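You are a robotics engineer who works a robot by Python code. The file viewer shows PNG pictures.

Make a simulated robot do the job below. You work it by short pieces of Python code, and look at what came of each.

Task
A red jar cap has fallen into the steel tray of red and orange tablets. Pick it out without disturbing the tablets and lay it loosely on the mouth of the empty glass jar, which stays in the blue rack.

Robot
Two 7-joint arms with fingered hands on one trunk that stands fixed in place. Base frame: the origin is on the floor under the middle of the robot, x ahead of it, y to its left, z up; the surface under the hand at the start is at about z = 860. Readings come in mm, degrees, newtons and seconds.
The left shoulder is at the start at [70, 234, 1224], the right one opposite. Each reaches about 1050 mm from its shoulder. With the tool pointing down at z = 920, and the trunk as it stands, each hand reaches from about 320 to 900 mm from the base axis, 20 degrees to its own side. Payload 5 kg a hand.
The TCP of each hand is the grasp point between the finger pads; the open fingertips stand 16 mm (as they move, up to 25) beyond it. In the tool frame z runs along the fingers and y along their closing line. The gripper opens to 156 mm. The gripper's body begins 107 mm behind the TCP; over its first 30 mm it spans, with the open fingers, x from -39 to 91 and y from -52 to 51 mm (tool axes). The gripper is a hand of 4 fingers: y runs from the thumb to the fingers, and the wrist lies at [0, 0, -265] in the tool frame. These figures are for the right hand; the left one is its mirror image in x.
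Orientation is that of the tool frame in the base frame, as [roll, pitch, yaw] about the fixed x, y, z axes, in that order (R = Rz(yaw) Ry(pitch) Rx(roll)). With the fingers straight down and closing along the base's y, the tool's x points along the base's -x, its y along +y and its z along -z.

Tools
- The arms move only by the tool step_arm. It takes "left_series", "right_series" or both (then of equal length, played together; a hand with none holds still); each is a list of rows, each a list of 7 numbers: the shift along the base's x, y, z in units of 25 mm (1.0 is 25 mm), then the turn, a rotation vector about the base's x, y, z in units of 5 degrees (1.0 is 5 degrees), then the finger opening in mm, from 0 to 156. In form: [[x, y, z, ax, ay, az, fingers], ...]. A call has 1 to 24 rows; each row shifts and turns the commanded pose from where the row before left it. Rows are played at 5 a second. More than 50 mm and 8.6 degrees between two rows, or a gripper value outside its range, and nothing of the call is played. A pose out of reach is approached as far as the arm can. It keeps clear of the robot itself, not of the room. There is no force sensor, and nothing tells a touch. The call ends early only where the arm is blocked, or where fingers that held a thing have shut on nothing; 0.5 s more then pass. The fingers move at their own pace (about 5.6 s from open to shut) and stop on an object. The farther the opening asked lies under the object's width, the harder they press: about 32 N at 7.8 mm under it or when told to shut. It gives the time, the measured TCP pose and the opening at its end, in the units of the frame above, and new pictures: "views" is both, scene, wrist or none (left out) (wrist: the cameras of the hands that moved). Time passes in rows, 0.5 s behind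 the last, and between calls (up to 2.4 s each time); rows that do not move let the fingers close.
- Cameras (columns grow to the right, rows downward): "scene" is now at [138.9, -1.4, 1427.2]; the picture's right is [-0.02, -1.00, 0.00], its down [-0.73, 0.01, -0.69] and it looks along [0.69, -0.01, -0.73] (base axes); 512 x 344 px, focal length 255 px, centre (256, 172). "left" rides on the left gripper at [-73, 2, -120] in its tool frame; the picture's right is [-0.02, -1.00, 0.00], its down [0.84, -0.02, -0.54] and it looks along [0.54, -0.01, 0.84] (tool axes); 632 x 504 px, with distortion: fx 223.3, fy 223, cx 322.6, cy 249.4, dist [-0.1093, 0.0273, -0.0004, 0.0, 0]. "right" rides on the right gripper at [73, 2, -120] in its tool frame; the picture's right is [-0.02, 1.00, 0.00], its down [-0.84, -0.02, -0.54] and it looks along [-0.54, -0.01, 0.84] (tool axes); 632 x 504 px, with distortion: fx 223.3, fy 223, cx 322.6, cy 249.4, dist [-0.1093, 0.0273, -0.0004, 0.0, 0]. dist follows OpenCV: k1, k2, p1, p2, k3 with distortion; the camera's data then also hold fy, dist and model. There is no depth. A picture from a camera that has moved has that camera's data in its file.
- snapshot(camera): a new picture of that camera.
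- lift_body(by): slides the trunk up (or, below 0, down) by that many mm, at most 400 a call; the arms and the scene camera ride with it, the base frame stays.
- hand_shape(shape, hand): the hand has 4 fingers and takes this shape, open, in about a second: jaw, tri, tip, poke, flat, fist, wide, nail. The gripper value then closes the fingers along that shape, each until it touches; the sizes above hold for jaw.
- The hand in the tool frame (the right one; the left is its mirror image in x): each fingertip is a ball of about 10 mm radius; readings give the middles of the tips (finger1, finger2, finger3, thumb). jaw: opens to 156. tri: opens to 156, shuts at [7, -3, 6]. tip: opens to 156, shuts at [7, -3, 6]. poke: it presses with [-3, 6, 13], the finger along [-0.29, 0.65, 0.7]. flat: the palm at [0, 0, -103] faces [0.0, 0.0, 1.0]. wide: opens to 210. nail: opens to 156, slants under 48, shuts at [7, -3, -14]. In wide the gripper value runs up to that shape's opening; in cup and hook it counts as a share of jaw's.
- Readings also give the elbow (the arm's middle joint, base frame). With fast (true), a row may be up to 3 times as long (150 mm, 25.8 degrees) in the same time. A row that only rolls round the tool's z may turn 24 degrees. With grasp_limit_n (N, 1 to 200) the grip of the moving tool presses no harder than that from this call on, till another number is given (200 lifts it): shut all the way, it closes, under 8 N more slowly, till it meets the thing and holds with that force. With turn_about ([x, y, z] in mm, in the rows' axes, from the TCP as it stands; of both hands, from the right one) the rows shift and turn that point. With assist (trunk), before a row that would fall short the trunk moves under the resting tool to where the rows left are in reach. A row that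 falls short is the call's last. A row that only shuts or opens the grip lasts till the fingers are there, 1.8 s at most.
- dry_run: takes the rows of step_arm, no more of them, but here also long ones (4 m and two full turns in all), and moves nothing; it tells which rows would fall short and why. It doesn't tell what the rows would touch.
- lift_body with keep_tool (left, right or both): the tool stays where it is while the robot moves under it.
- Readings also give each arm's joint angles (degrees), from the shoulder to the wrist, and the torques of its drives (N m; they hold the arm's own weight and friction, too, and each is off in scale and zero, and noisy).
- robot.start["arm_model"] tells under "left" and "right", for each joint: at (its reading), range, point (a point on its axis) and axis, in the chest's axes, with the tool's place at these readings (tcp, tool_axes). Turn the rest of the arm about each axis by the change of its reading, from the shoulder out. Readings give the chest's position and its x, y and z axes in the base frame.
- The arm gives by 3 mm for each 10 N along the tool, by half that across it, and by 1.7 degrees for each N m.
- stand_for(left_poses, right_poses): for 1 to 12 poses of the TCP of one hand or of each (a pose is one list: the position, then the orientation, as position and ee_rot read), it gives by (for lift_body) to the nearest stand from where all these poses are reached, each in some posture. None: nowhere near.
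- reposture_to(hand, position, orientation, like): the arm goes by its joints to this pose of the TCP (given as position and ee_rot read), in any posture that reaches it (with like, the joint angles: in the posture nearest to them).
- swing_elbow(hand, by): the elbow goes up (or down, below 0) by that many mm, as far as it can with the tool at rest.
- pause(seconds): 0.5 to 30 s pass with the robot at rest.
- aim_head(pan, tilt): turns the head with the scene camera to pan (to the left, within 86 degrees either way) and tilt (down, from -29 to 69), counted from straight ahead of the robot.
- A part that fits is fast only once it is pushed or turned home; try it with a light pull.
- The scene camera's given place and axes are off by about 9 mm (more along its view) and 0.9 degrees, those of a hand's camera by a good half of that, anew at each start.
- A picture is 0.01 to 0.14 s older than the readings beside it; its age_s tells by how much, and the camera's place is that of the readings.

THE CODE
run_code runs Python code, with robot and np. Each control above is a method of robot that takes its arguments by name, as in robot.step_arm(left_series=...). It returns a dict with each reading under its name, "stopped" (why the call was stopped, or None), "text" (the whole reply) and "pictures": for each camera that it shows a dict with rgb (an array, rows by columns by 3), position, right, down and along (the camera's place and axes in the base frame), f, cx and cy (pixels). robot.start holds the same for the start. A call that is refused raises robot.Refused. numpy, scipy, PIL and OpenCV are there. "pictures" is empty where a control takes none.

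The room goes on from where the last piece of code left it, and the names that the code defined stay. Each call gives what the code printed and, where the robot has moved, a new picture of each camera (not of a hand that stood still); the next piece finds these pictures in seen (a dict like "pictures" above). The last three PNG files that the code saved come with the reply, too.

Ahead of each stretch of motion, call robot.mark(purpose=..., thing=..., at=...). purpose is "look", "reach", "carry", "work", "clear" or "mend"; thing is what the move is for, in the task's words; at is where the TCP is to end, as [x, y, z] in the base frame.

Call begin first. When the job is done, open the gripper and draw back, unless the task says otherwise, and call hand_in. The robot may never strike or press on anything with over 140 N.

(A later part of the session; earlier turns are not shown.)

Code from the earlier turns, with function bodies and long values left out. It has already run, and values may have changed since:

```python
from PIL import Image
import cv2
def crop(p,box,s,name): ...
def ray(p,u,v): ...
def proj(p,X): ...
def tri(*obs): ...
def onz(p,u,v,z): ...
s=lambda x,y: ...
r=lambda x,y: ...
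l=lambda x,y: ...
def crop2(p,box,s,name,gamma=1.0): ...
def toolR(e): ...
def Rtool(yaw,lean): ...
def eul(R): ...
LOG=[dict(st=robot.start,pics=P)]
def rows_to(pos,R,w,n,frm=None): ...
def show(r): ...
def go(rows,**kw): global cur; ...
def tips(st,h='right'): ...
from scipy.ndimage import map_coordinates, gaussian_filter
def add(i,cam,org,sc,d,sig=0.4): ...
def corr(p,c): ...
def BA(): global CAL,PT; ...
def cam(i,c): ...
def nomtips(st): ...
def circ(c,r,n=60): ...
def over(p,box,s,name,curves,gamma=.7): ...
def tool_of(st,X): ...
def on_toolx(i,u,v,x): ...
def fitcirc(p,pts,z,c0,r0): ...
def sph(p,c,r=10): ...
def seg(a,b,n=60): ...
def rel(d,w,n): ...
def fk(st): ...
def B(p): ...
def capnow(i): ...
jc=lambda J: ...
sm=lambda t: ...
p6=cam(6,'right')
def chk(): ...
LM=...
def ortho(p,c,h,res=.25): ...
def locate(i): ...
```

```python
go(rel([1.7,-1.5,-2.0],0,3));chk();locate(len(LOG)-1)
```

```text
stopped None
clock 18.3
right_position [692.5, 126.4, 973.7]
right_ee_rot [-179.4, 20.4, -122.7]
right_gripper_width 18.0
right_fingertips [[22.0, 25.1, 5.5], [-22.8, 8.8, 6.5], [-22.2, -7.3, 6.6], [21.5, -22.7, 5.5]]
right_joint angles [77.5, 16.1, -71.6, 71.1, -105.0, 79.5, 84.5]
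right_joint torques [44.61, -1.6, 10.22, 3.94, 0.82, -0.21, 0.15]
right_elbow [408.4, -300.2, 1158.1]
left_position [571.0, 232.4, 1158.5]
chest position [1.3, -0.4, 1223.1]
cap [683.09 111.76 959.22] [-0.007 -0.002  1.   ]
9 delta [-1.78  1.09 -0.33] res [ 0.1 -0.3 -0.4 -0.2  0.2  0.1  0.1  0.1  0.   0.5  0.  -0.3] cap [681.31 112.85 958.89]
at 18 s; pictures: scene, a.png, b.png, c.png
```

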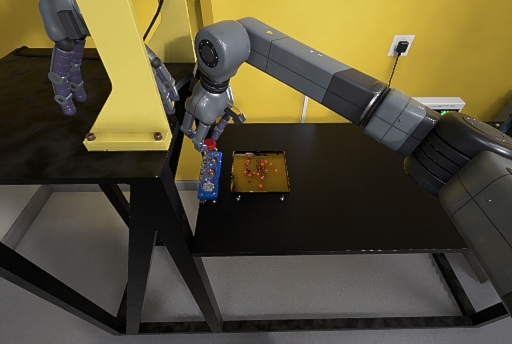

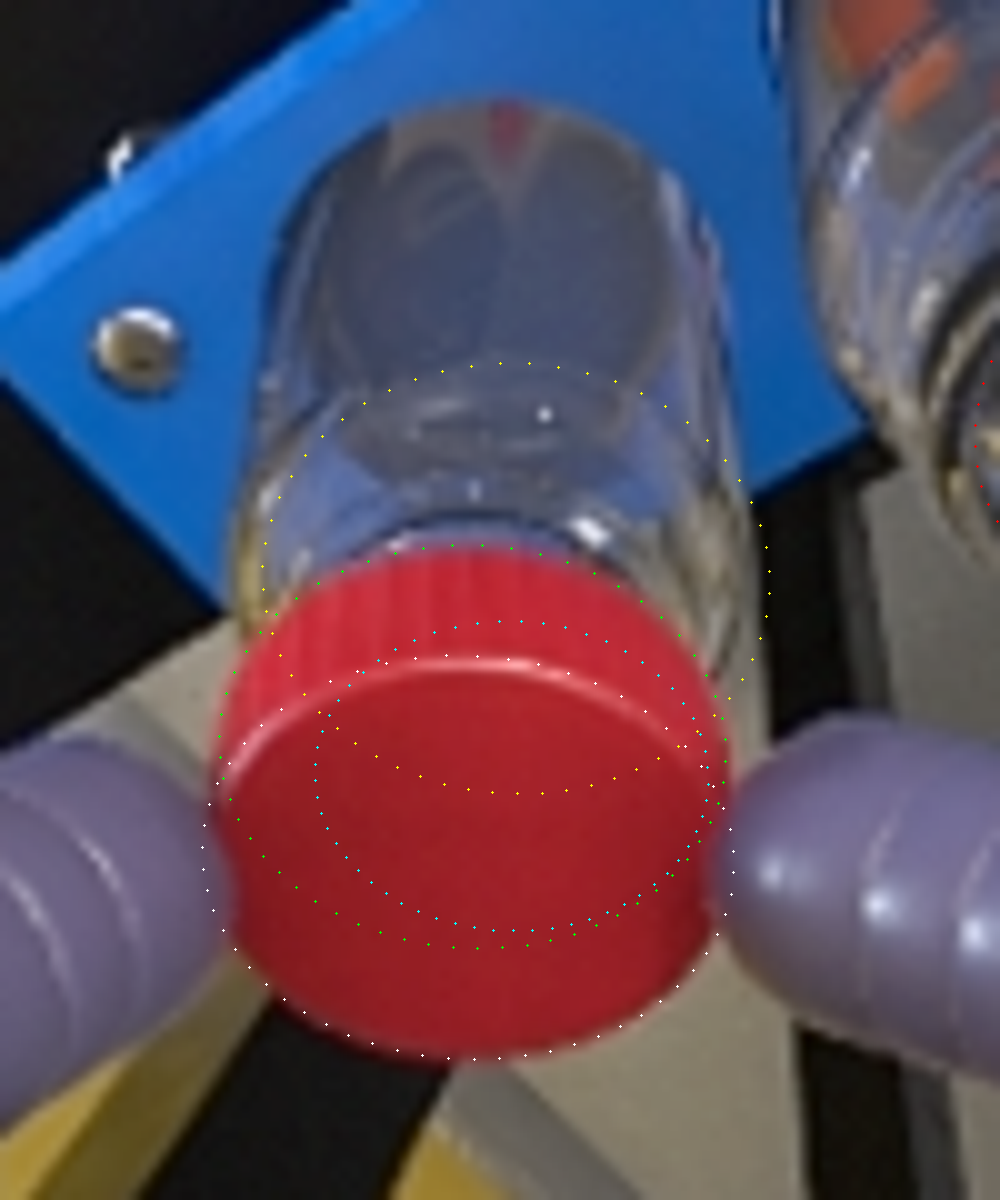

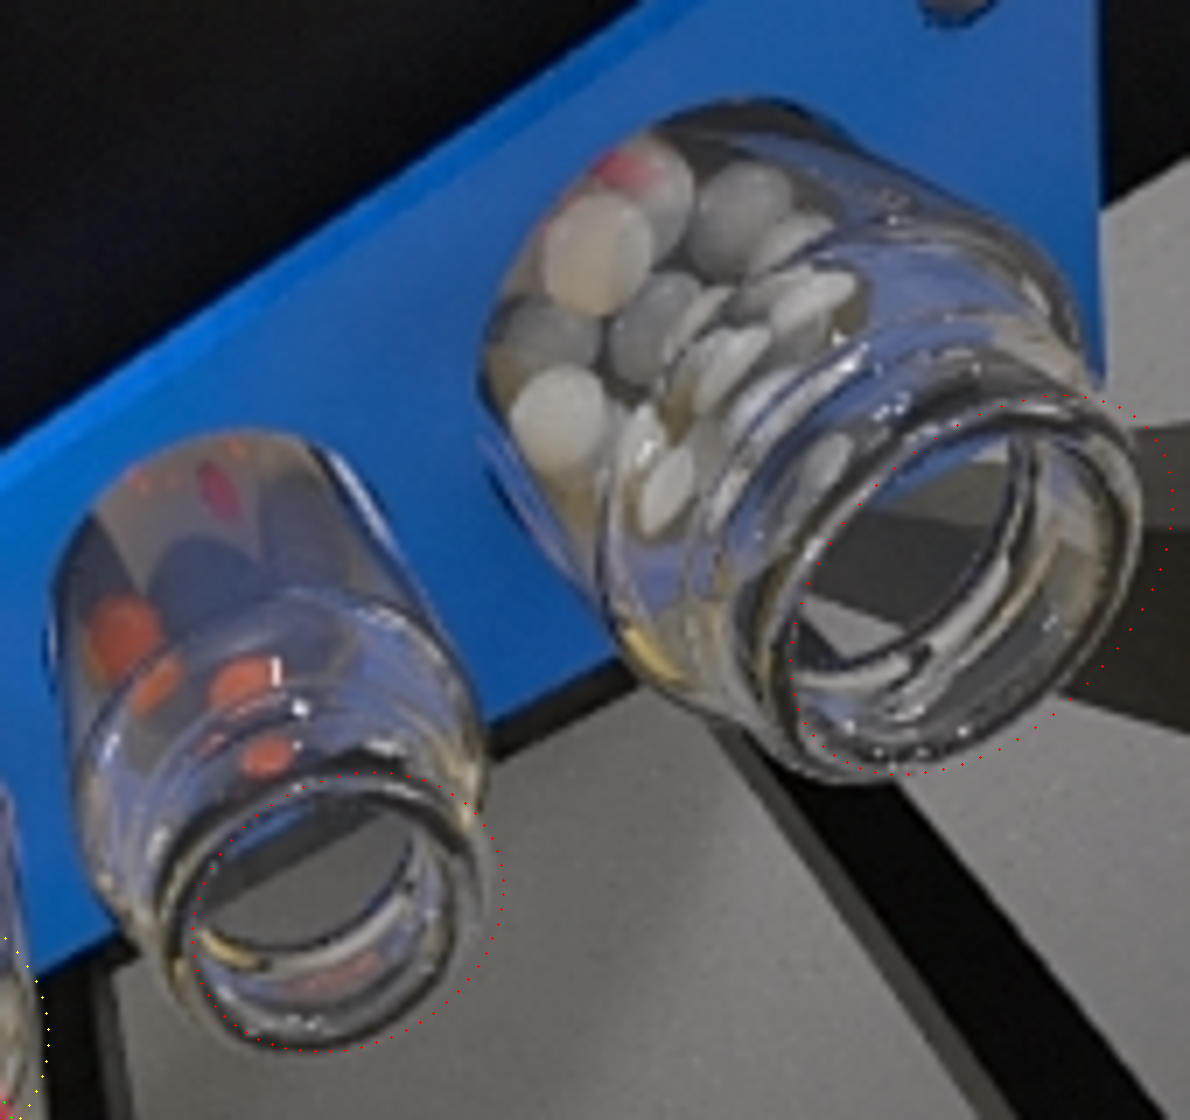

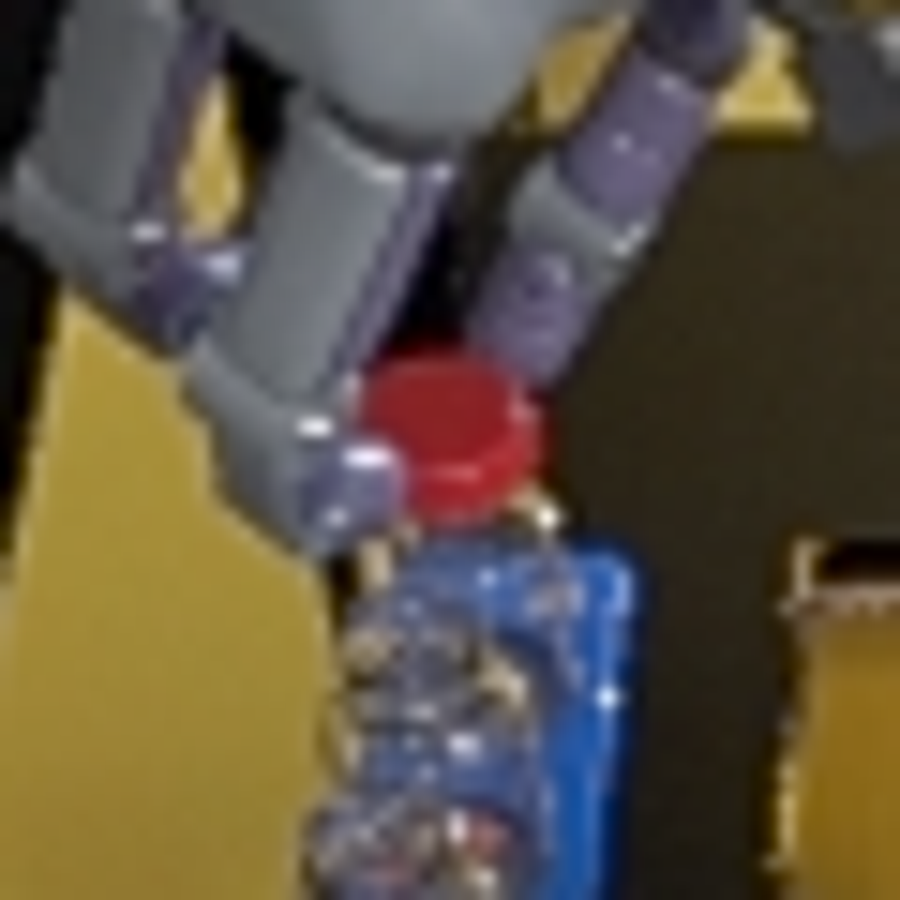

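```python
go(rel([-0.1,0,-5.3],0,4));chk();locate(len(LOG)-1)
```

```text
stopped None
clock 19.2
right_position [691.9, 125.4, 972.6]
right_ee_rot [-179.4, 20.5, -122.7]
right_gripper_width 18.2
right_fingertips [[22.0, 25.1, 5.5], [-22.8, 8.8, 6.5], [-22.2, -7.3, 6.6], [21.5, -22.7, 5.5]]
right_joint angles [77.3, 16.1, -71.8, 71.2, -105.1, 79.2, 84.6]
right_joint torques [42.89, -1.05, 9.04, 3.9, 0.77, 0.05, 0.19]
right_elbow [409.7, -300.7, 1159.2]
left_position [570.8, 232.3, 1158.6]
chest position [1.1, -0.4, 1223.1]
cap [681.82 111.39 956.63] [-0.008 -0.001  1.   ]
10 delta [-1.08  1.91 -0.49] res [-0.1 -0.3 -0.3 -0.1  0.1  0.1  0.1  0.1  0.   0.5  0.2 -0.2] cap [680.74 113.31 956.14]
at 19 s; pictures: scene, a.png, b.png, c.png
```

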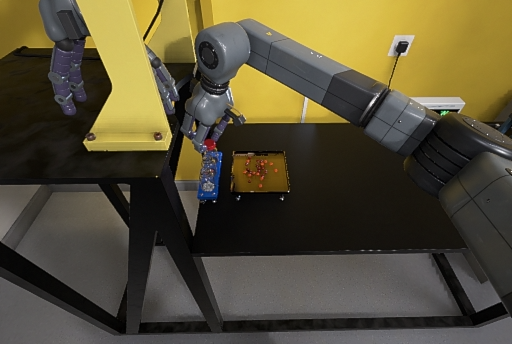

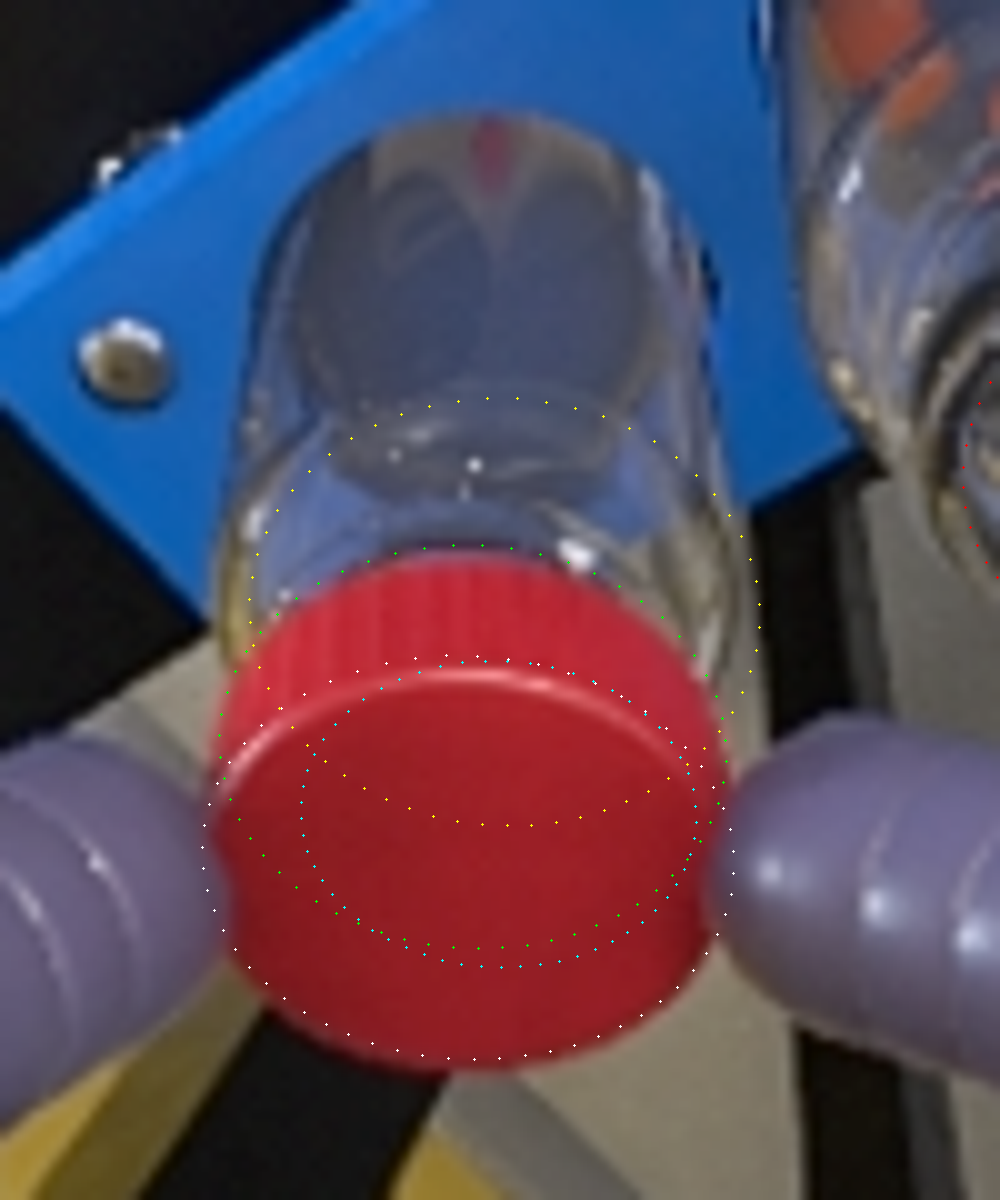

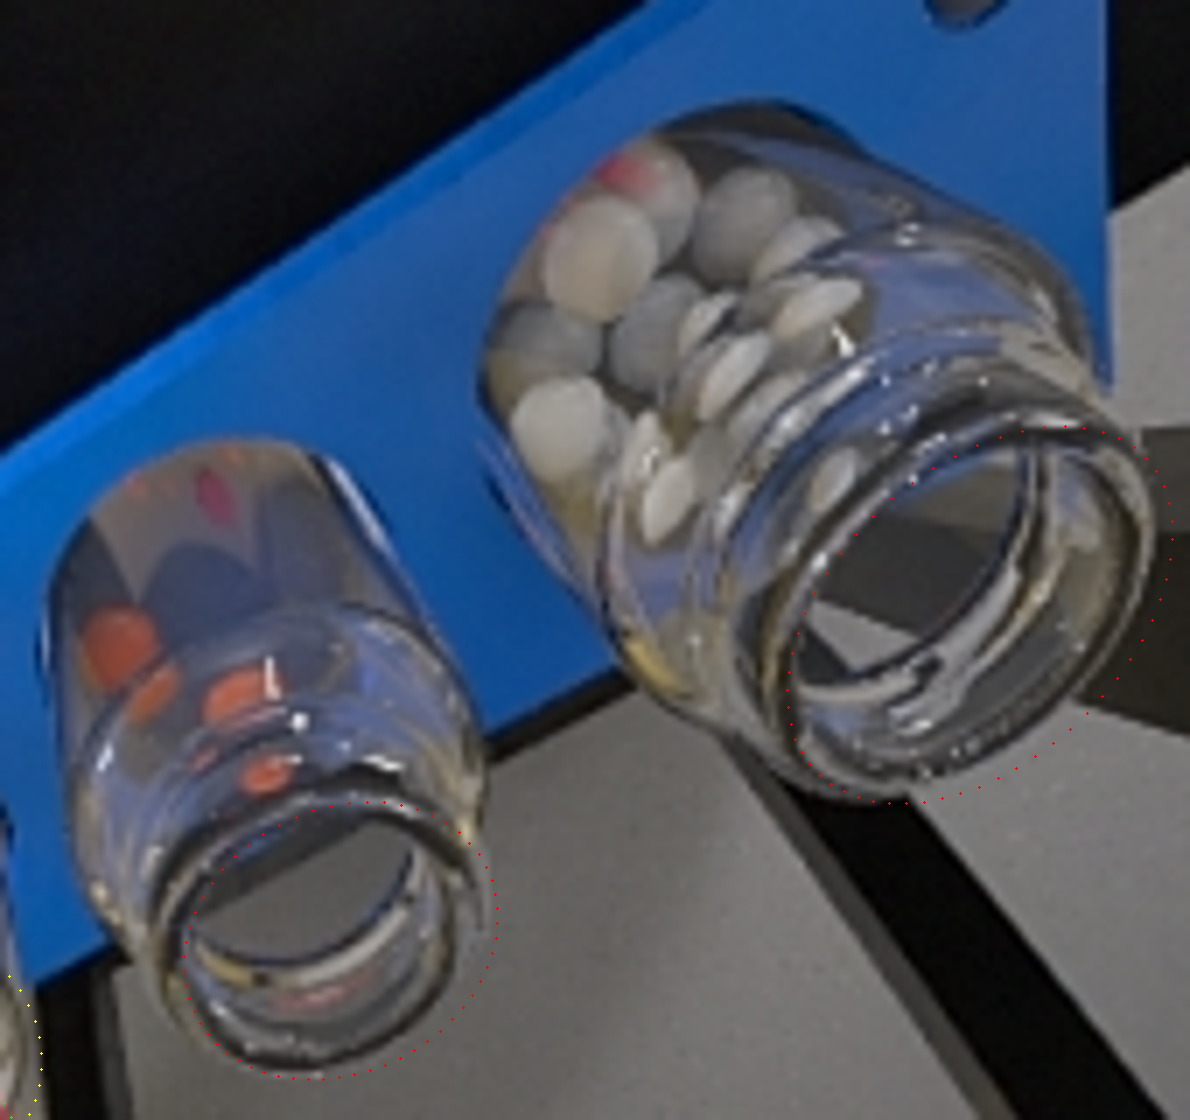

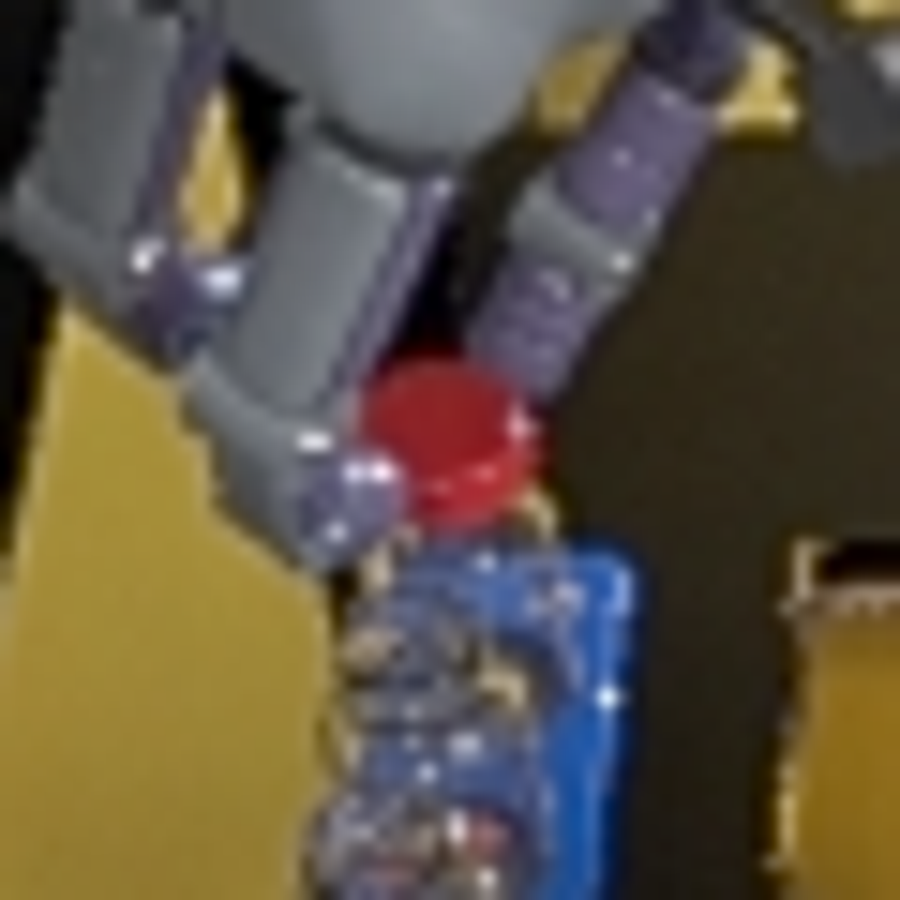

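```python
robot.mark(purpose='clear',thing='red jar cap',at=[640,0,1060])
go([[0,0,0,0,0,0,43.]]);chk();locate(len(LOG)-1)
```

```text
stopped None
clock 20.5
right_position [691.8, 126.5, 970.4]
right_ee_rot [-179.4, 20.4, -122.7]
right_gripper_width 43.2
right_fingertips [[21.9, 31.2, 6.2], [-22.1, 31.1, 5.7], [-21.7, -31.0, 6.5], [22.3, -30.7, 6.2]]
right_joint angles [77.2, 16.1, -71.8, 71.2, -105.1, 79.2, 84.6]
right_joint torques [45.46, -1.16, 10.21, 3.99, 0.85, -0.15, 0.15]
right_elbow [411.9, -301.6, 1156.3]
left_position [571.0, 232.4, 1158.5]
chest position [1.3, -0.3, 1223.1]
cap [682.05 113.23 954.82] [-0.006 -0.001  1.   ]
11 delta [-1.31 -0.02 -0.37] res [ 0.  -0.4 -0.5 -0.   0.2  0.2  0.1 -0.   0.   0.3  0.2 -0.1] cap [680.74 113.21 954.46]
at 21 s; pictures: scene, right, a.png, b.png, c.png
```

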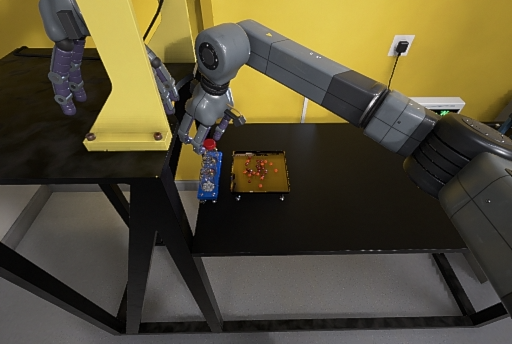

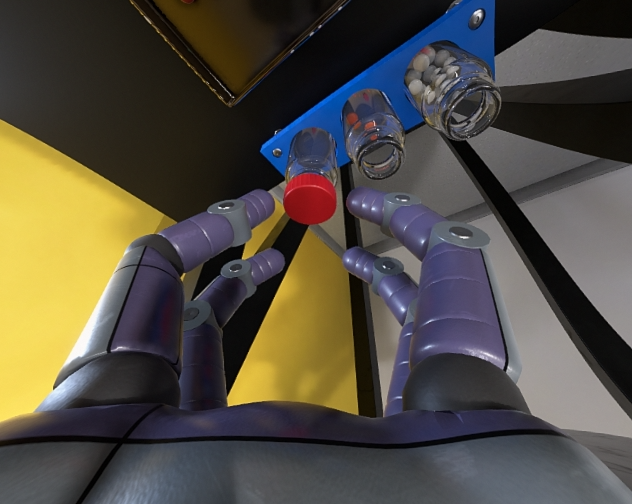

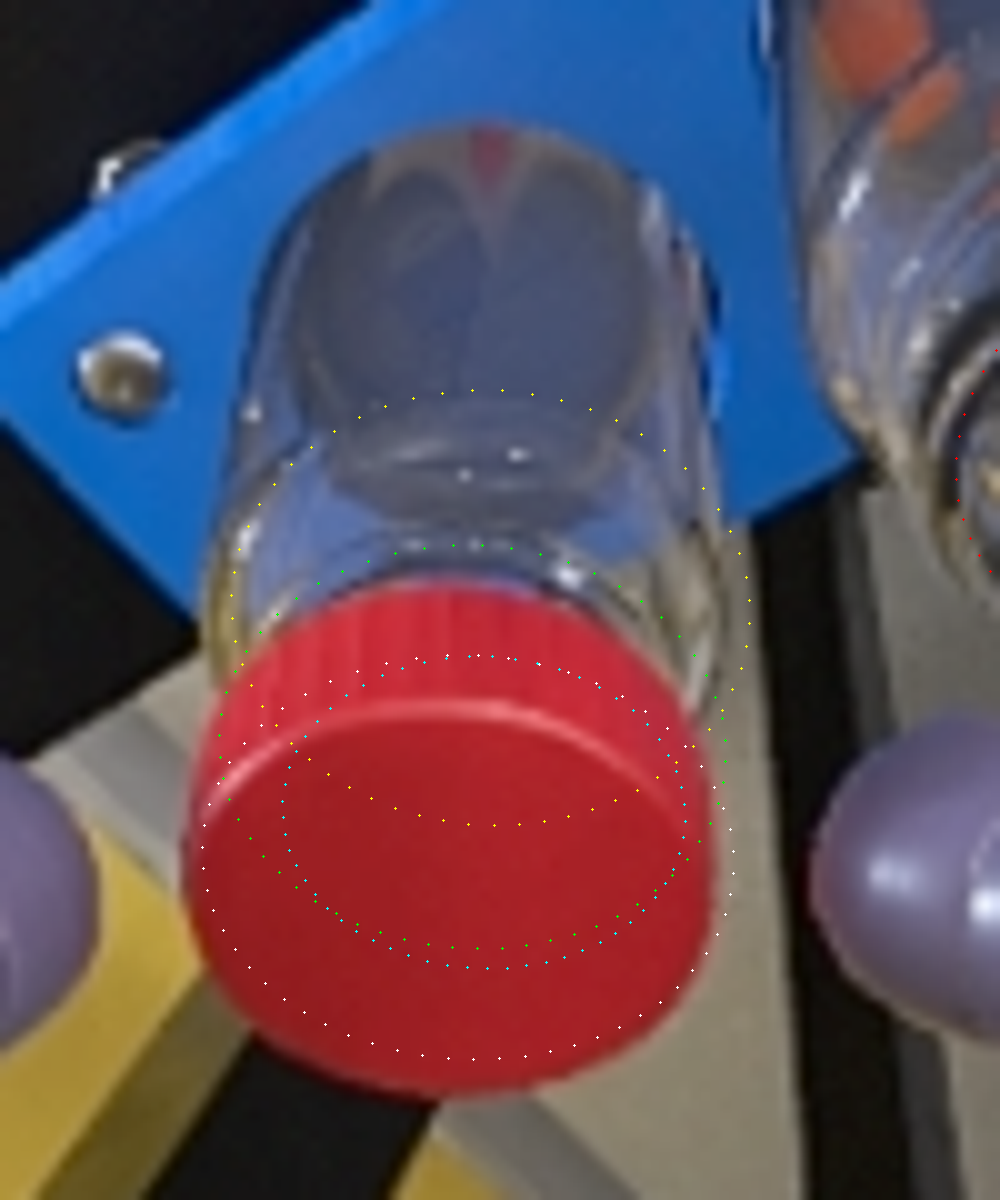

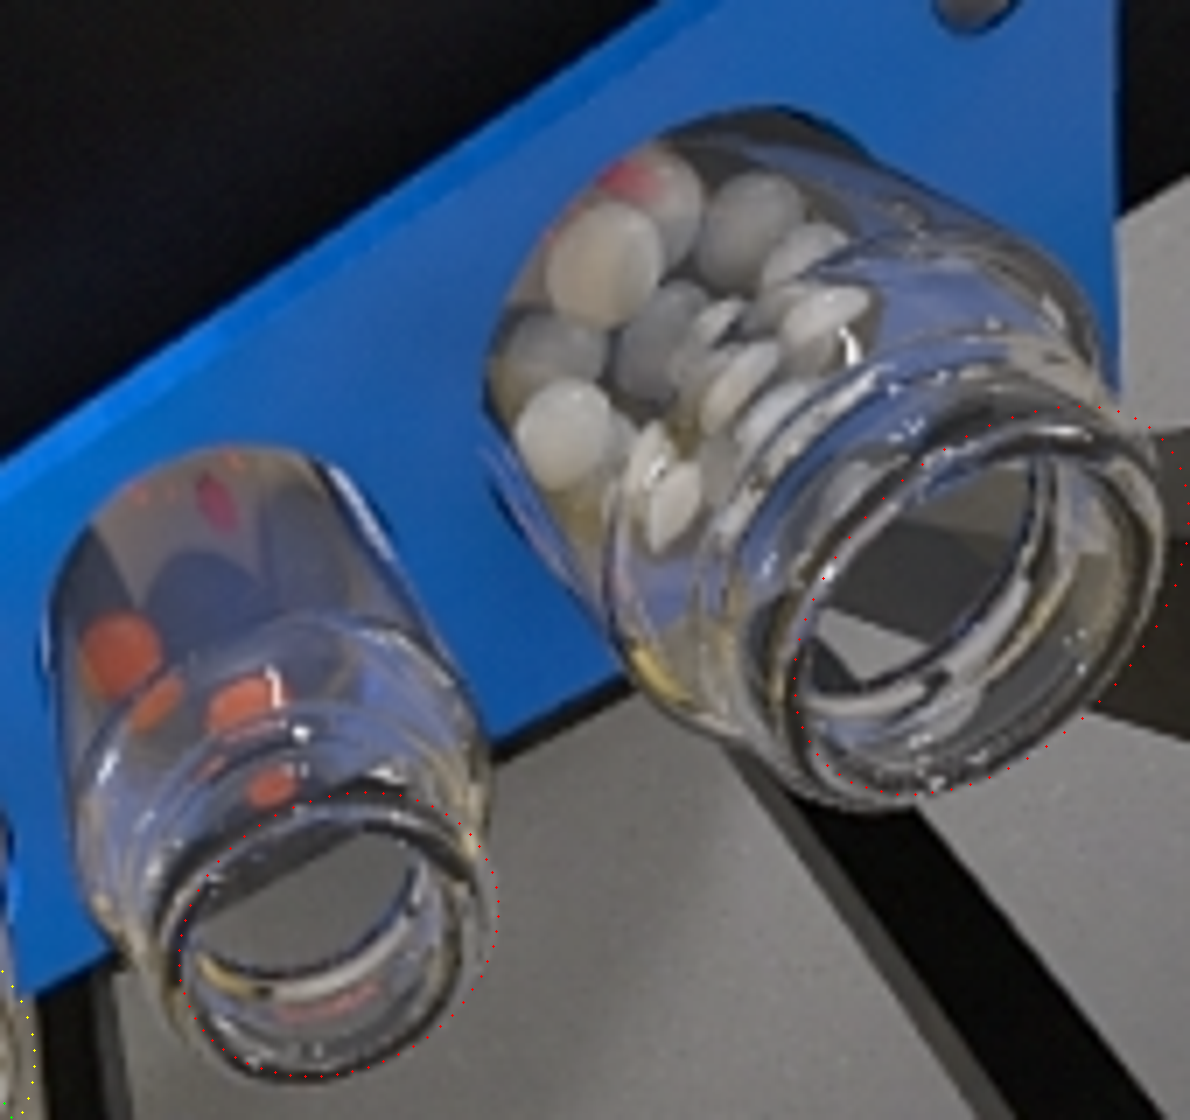

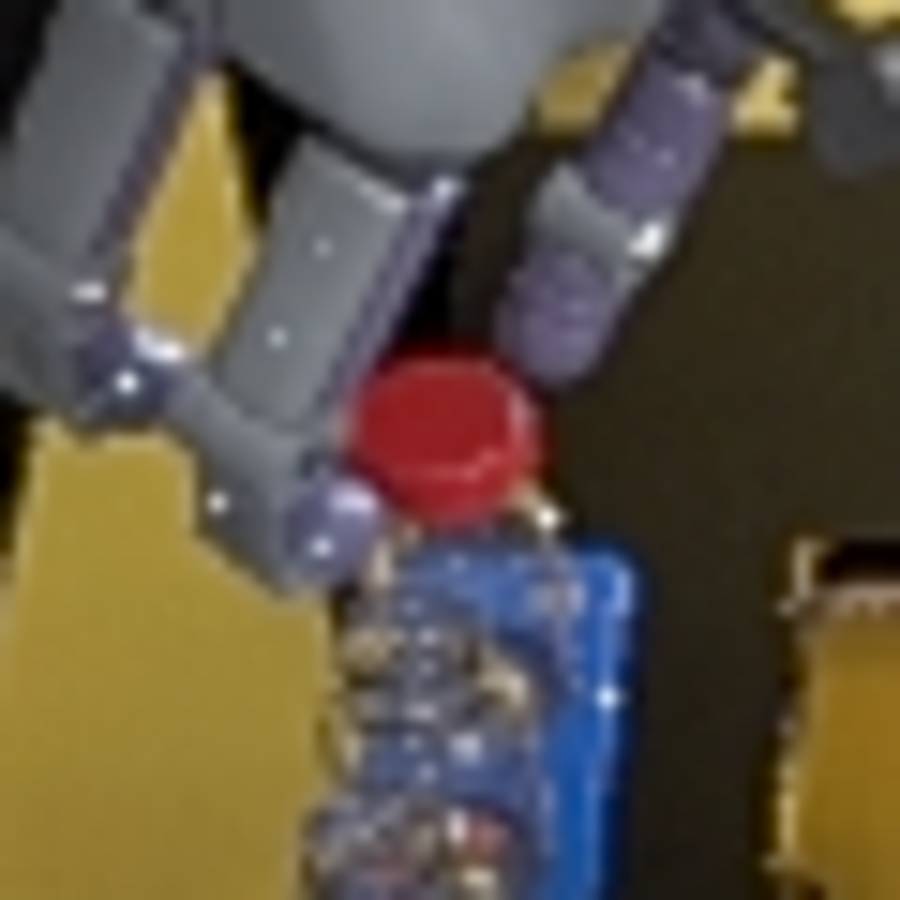

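```python
tcp0=np.array([691.8,126.0,970.4]);tcp1=np.array([630,-30,1060.])
n=14;t=np.linspace(0,1,n+1);u=sm(t)[:,None]
P1=tcp0+[-10,-15,55];P2=tcp1+[22,55,-10]
path=(1-u)**3*tcp0+3*(1-u)**2*u*P1+3*(1-u)*u**2*P2+u**3*tcp1
rows=[[*(d/25).tolist(),0,0,0,43. if q[1]>85 else 100.] for d,q in zip(np.diff(path,axis=0),path[1:])]
print(path.round())
robot.mark(purpose='clear',thing='red jar cap',at=tcp1.tolist())
go(rows)
i=len(LOG)-1;p=cam(i,'right');uv=proj(p,[681,113,940])[0].astype(int)
over(p,(int(uv[0]-50),int(uv[1]-50),int(uv[0]+60),int(uv[1]+40)),10,'a.png',[(circ([681.5,113,957.5],16.7,30),'white')],.8)
def side(c,box,s,name):
    ims=[Image.fromarray(LOG[k]['pics'][c]['rgb']).crop(box) for k in (0,i)]
    im=Image.fromarray(np.hstack([np.asarray(x) for x in ims]));im.resize((im.width*s,im.height*s),Image.BICUBIC).save(name)
side('left',(420,65,560,195),5,'b.png');side('scene',(190,130,300,210),6,'c.png')
```

```text
[[ 692.  126.  970.]
 [ 691.  125.  973.]
 [ 690.  123.  979.]
 [ 687.  118.  989.]
 [ 684.  110. 1000.]
 [ 679.   97. 1011.]
 [ 672.   82. 1022.]
 [ 665.   63. 1032.]
 [ 658.   43. 1040.]
 [ 651.   23. 1047.]
 [ 644.    6. 1052.]
 [ 638.   -9. 1056.]
 [ 634.  -21. 1058.]
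 [ 631.  -28. 1060.]
 [ 630.  -30. 1060.]]
stopped None
clock 23.7
right_position [630.6, -30.8, 1057.2]
right_ee_rot [-179.7, 20.4, -122.9]
right_gripper_width 98.0
right_fingertips [[22.5, 59.3, 6.2], [-21.7, 58.8, 5.9], [-22.1, -59.0, 6.0], [22.5, -59.3, 5.2]]
right_joint angles [77.8, 40.8, -64.3, 94.7, -96.1, 88.0, 83.7]
right_joint torques [39.6, -0.07, 10.48, 2.29, 0.79, -0.11, 0.15]
right_elbow [354.5, -442.0, 1175.8]
left_position [571.0, 232.3, 1158.5]
chest position [1.3, -0.4, 1223.1]
at 24 s; pictures: scene, right, a.png, b.png, c.png
```

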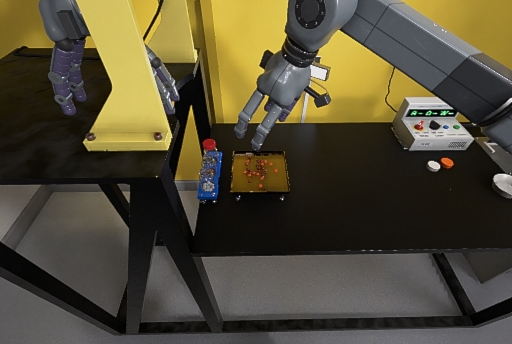

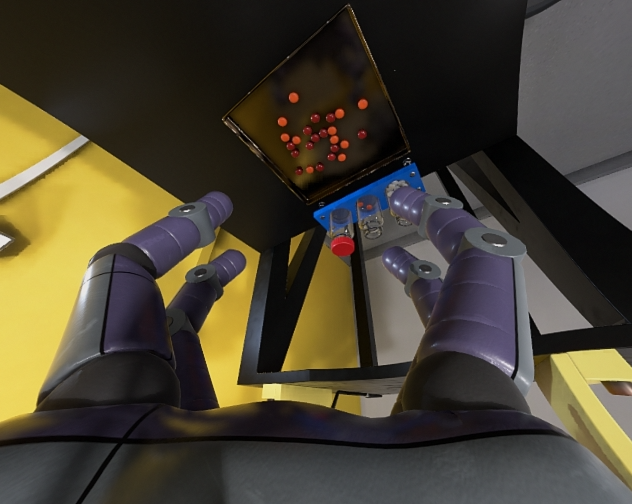

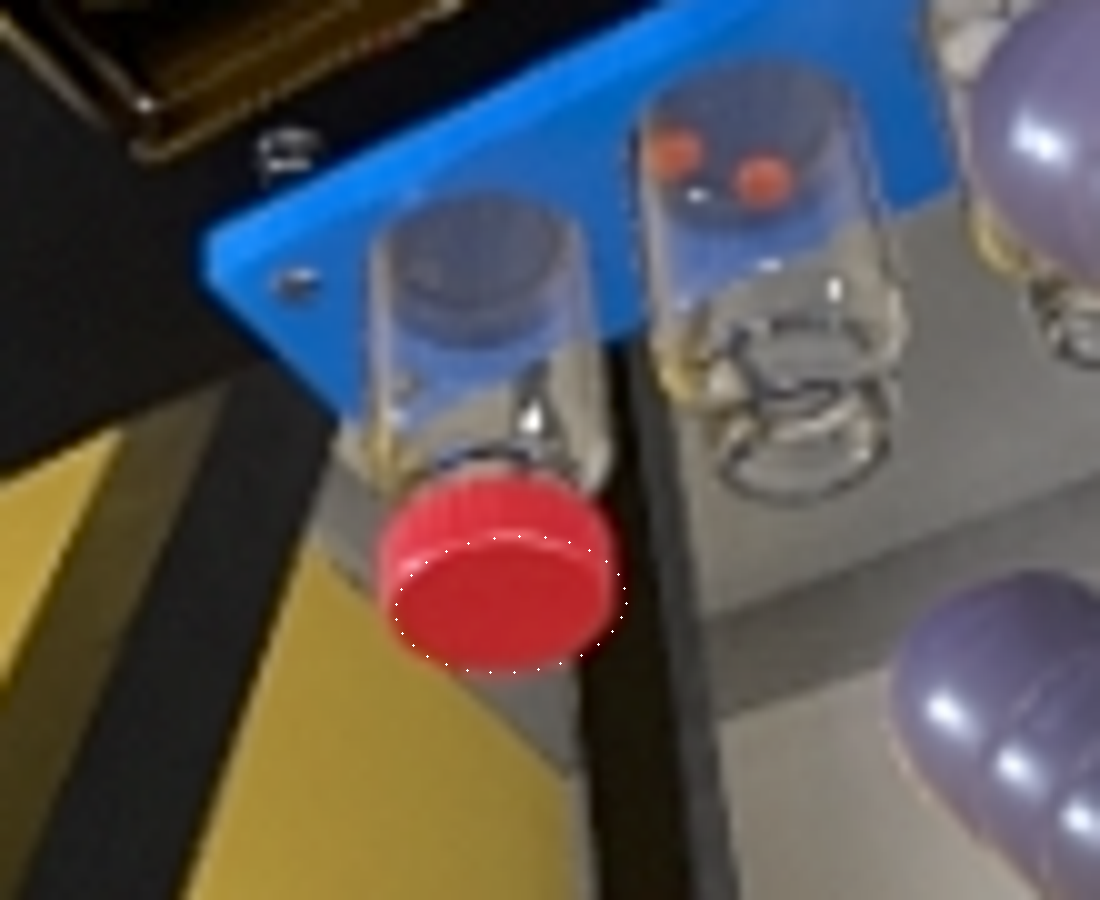

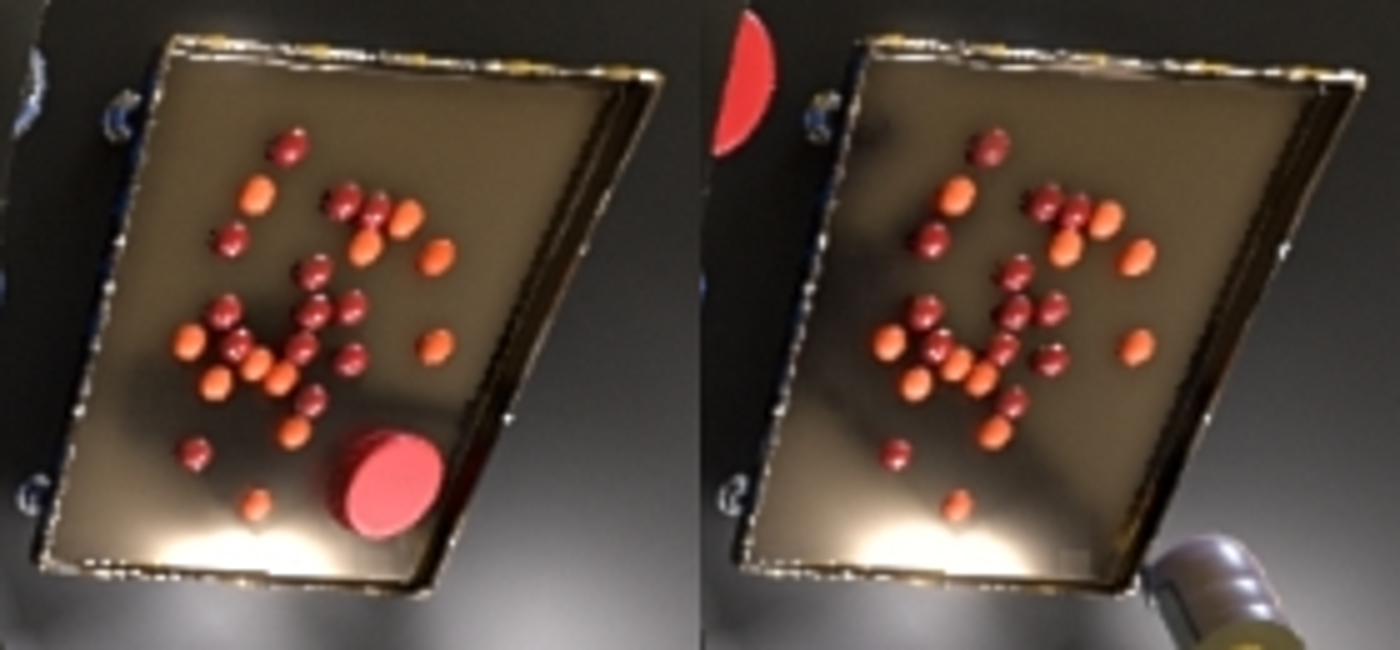

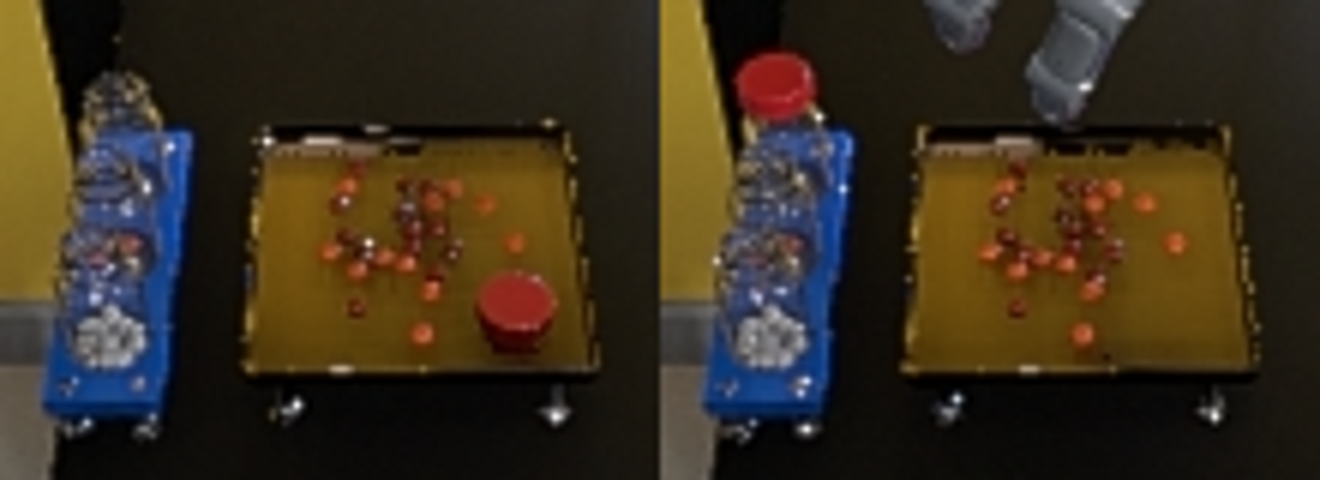

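Request:
hand_in()

```text
Handed in.
```

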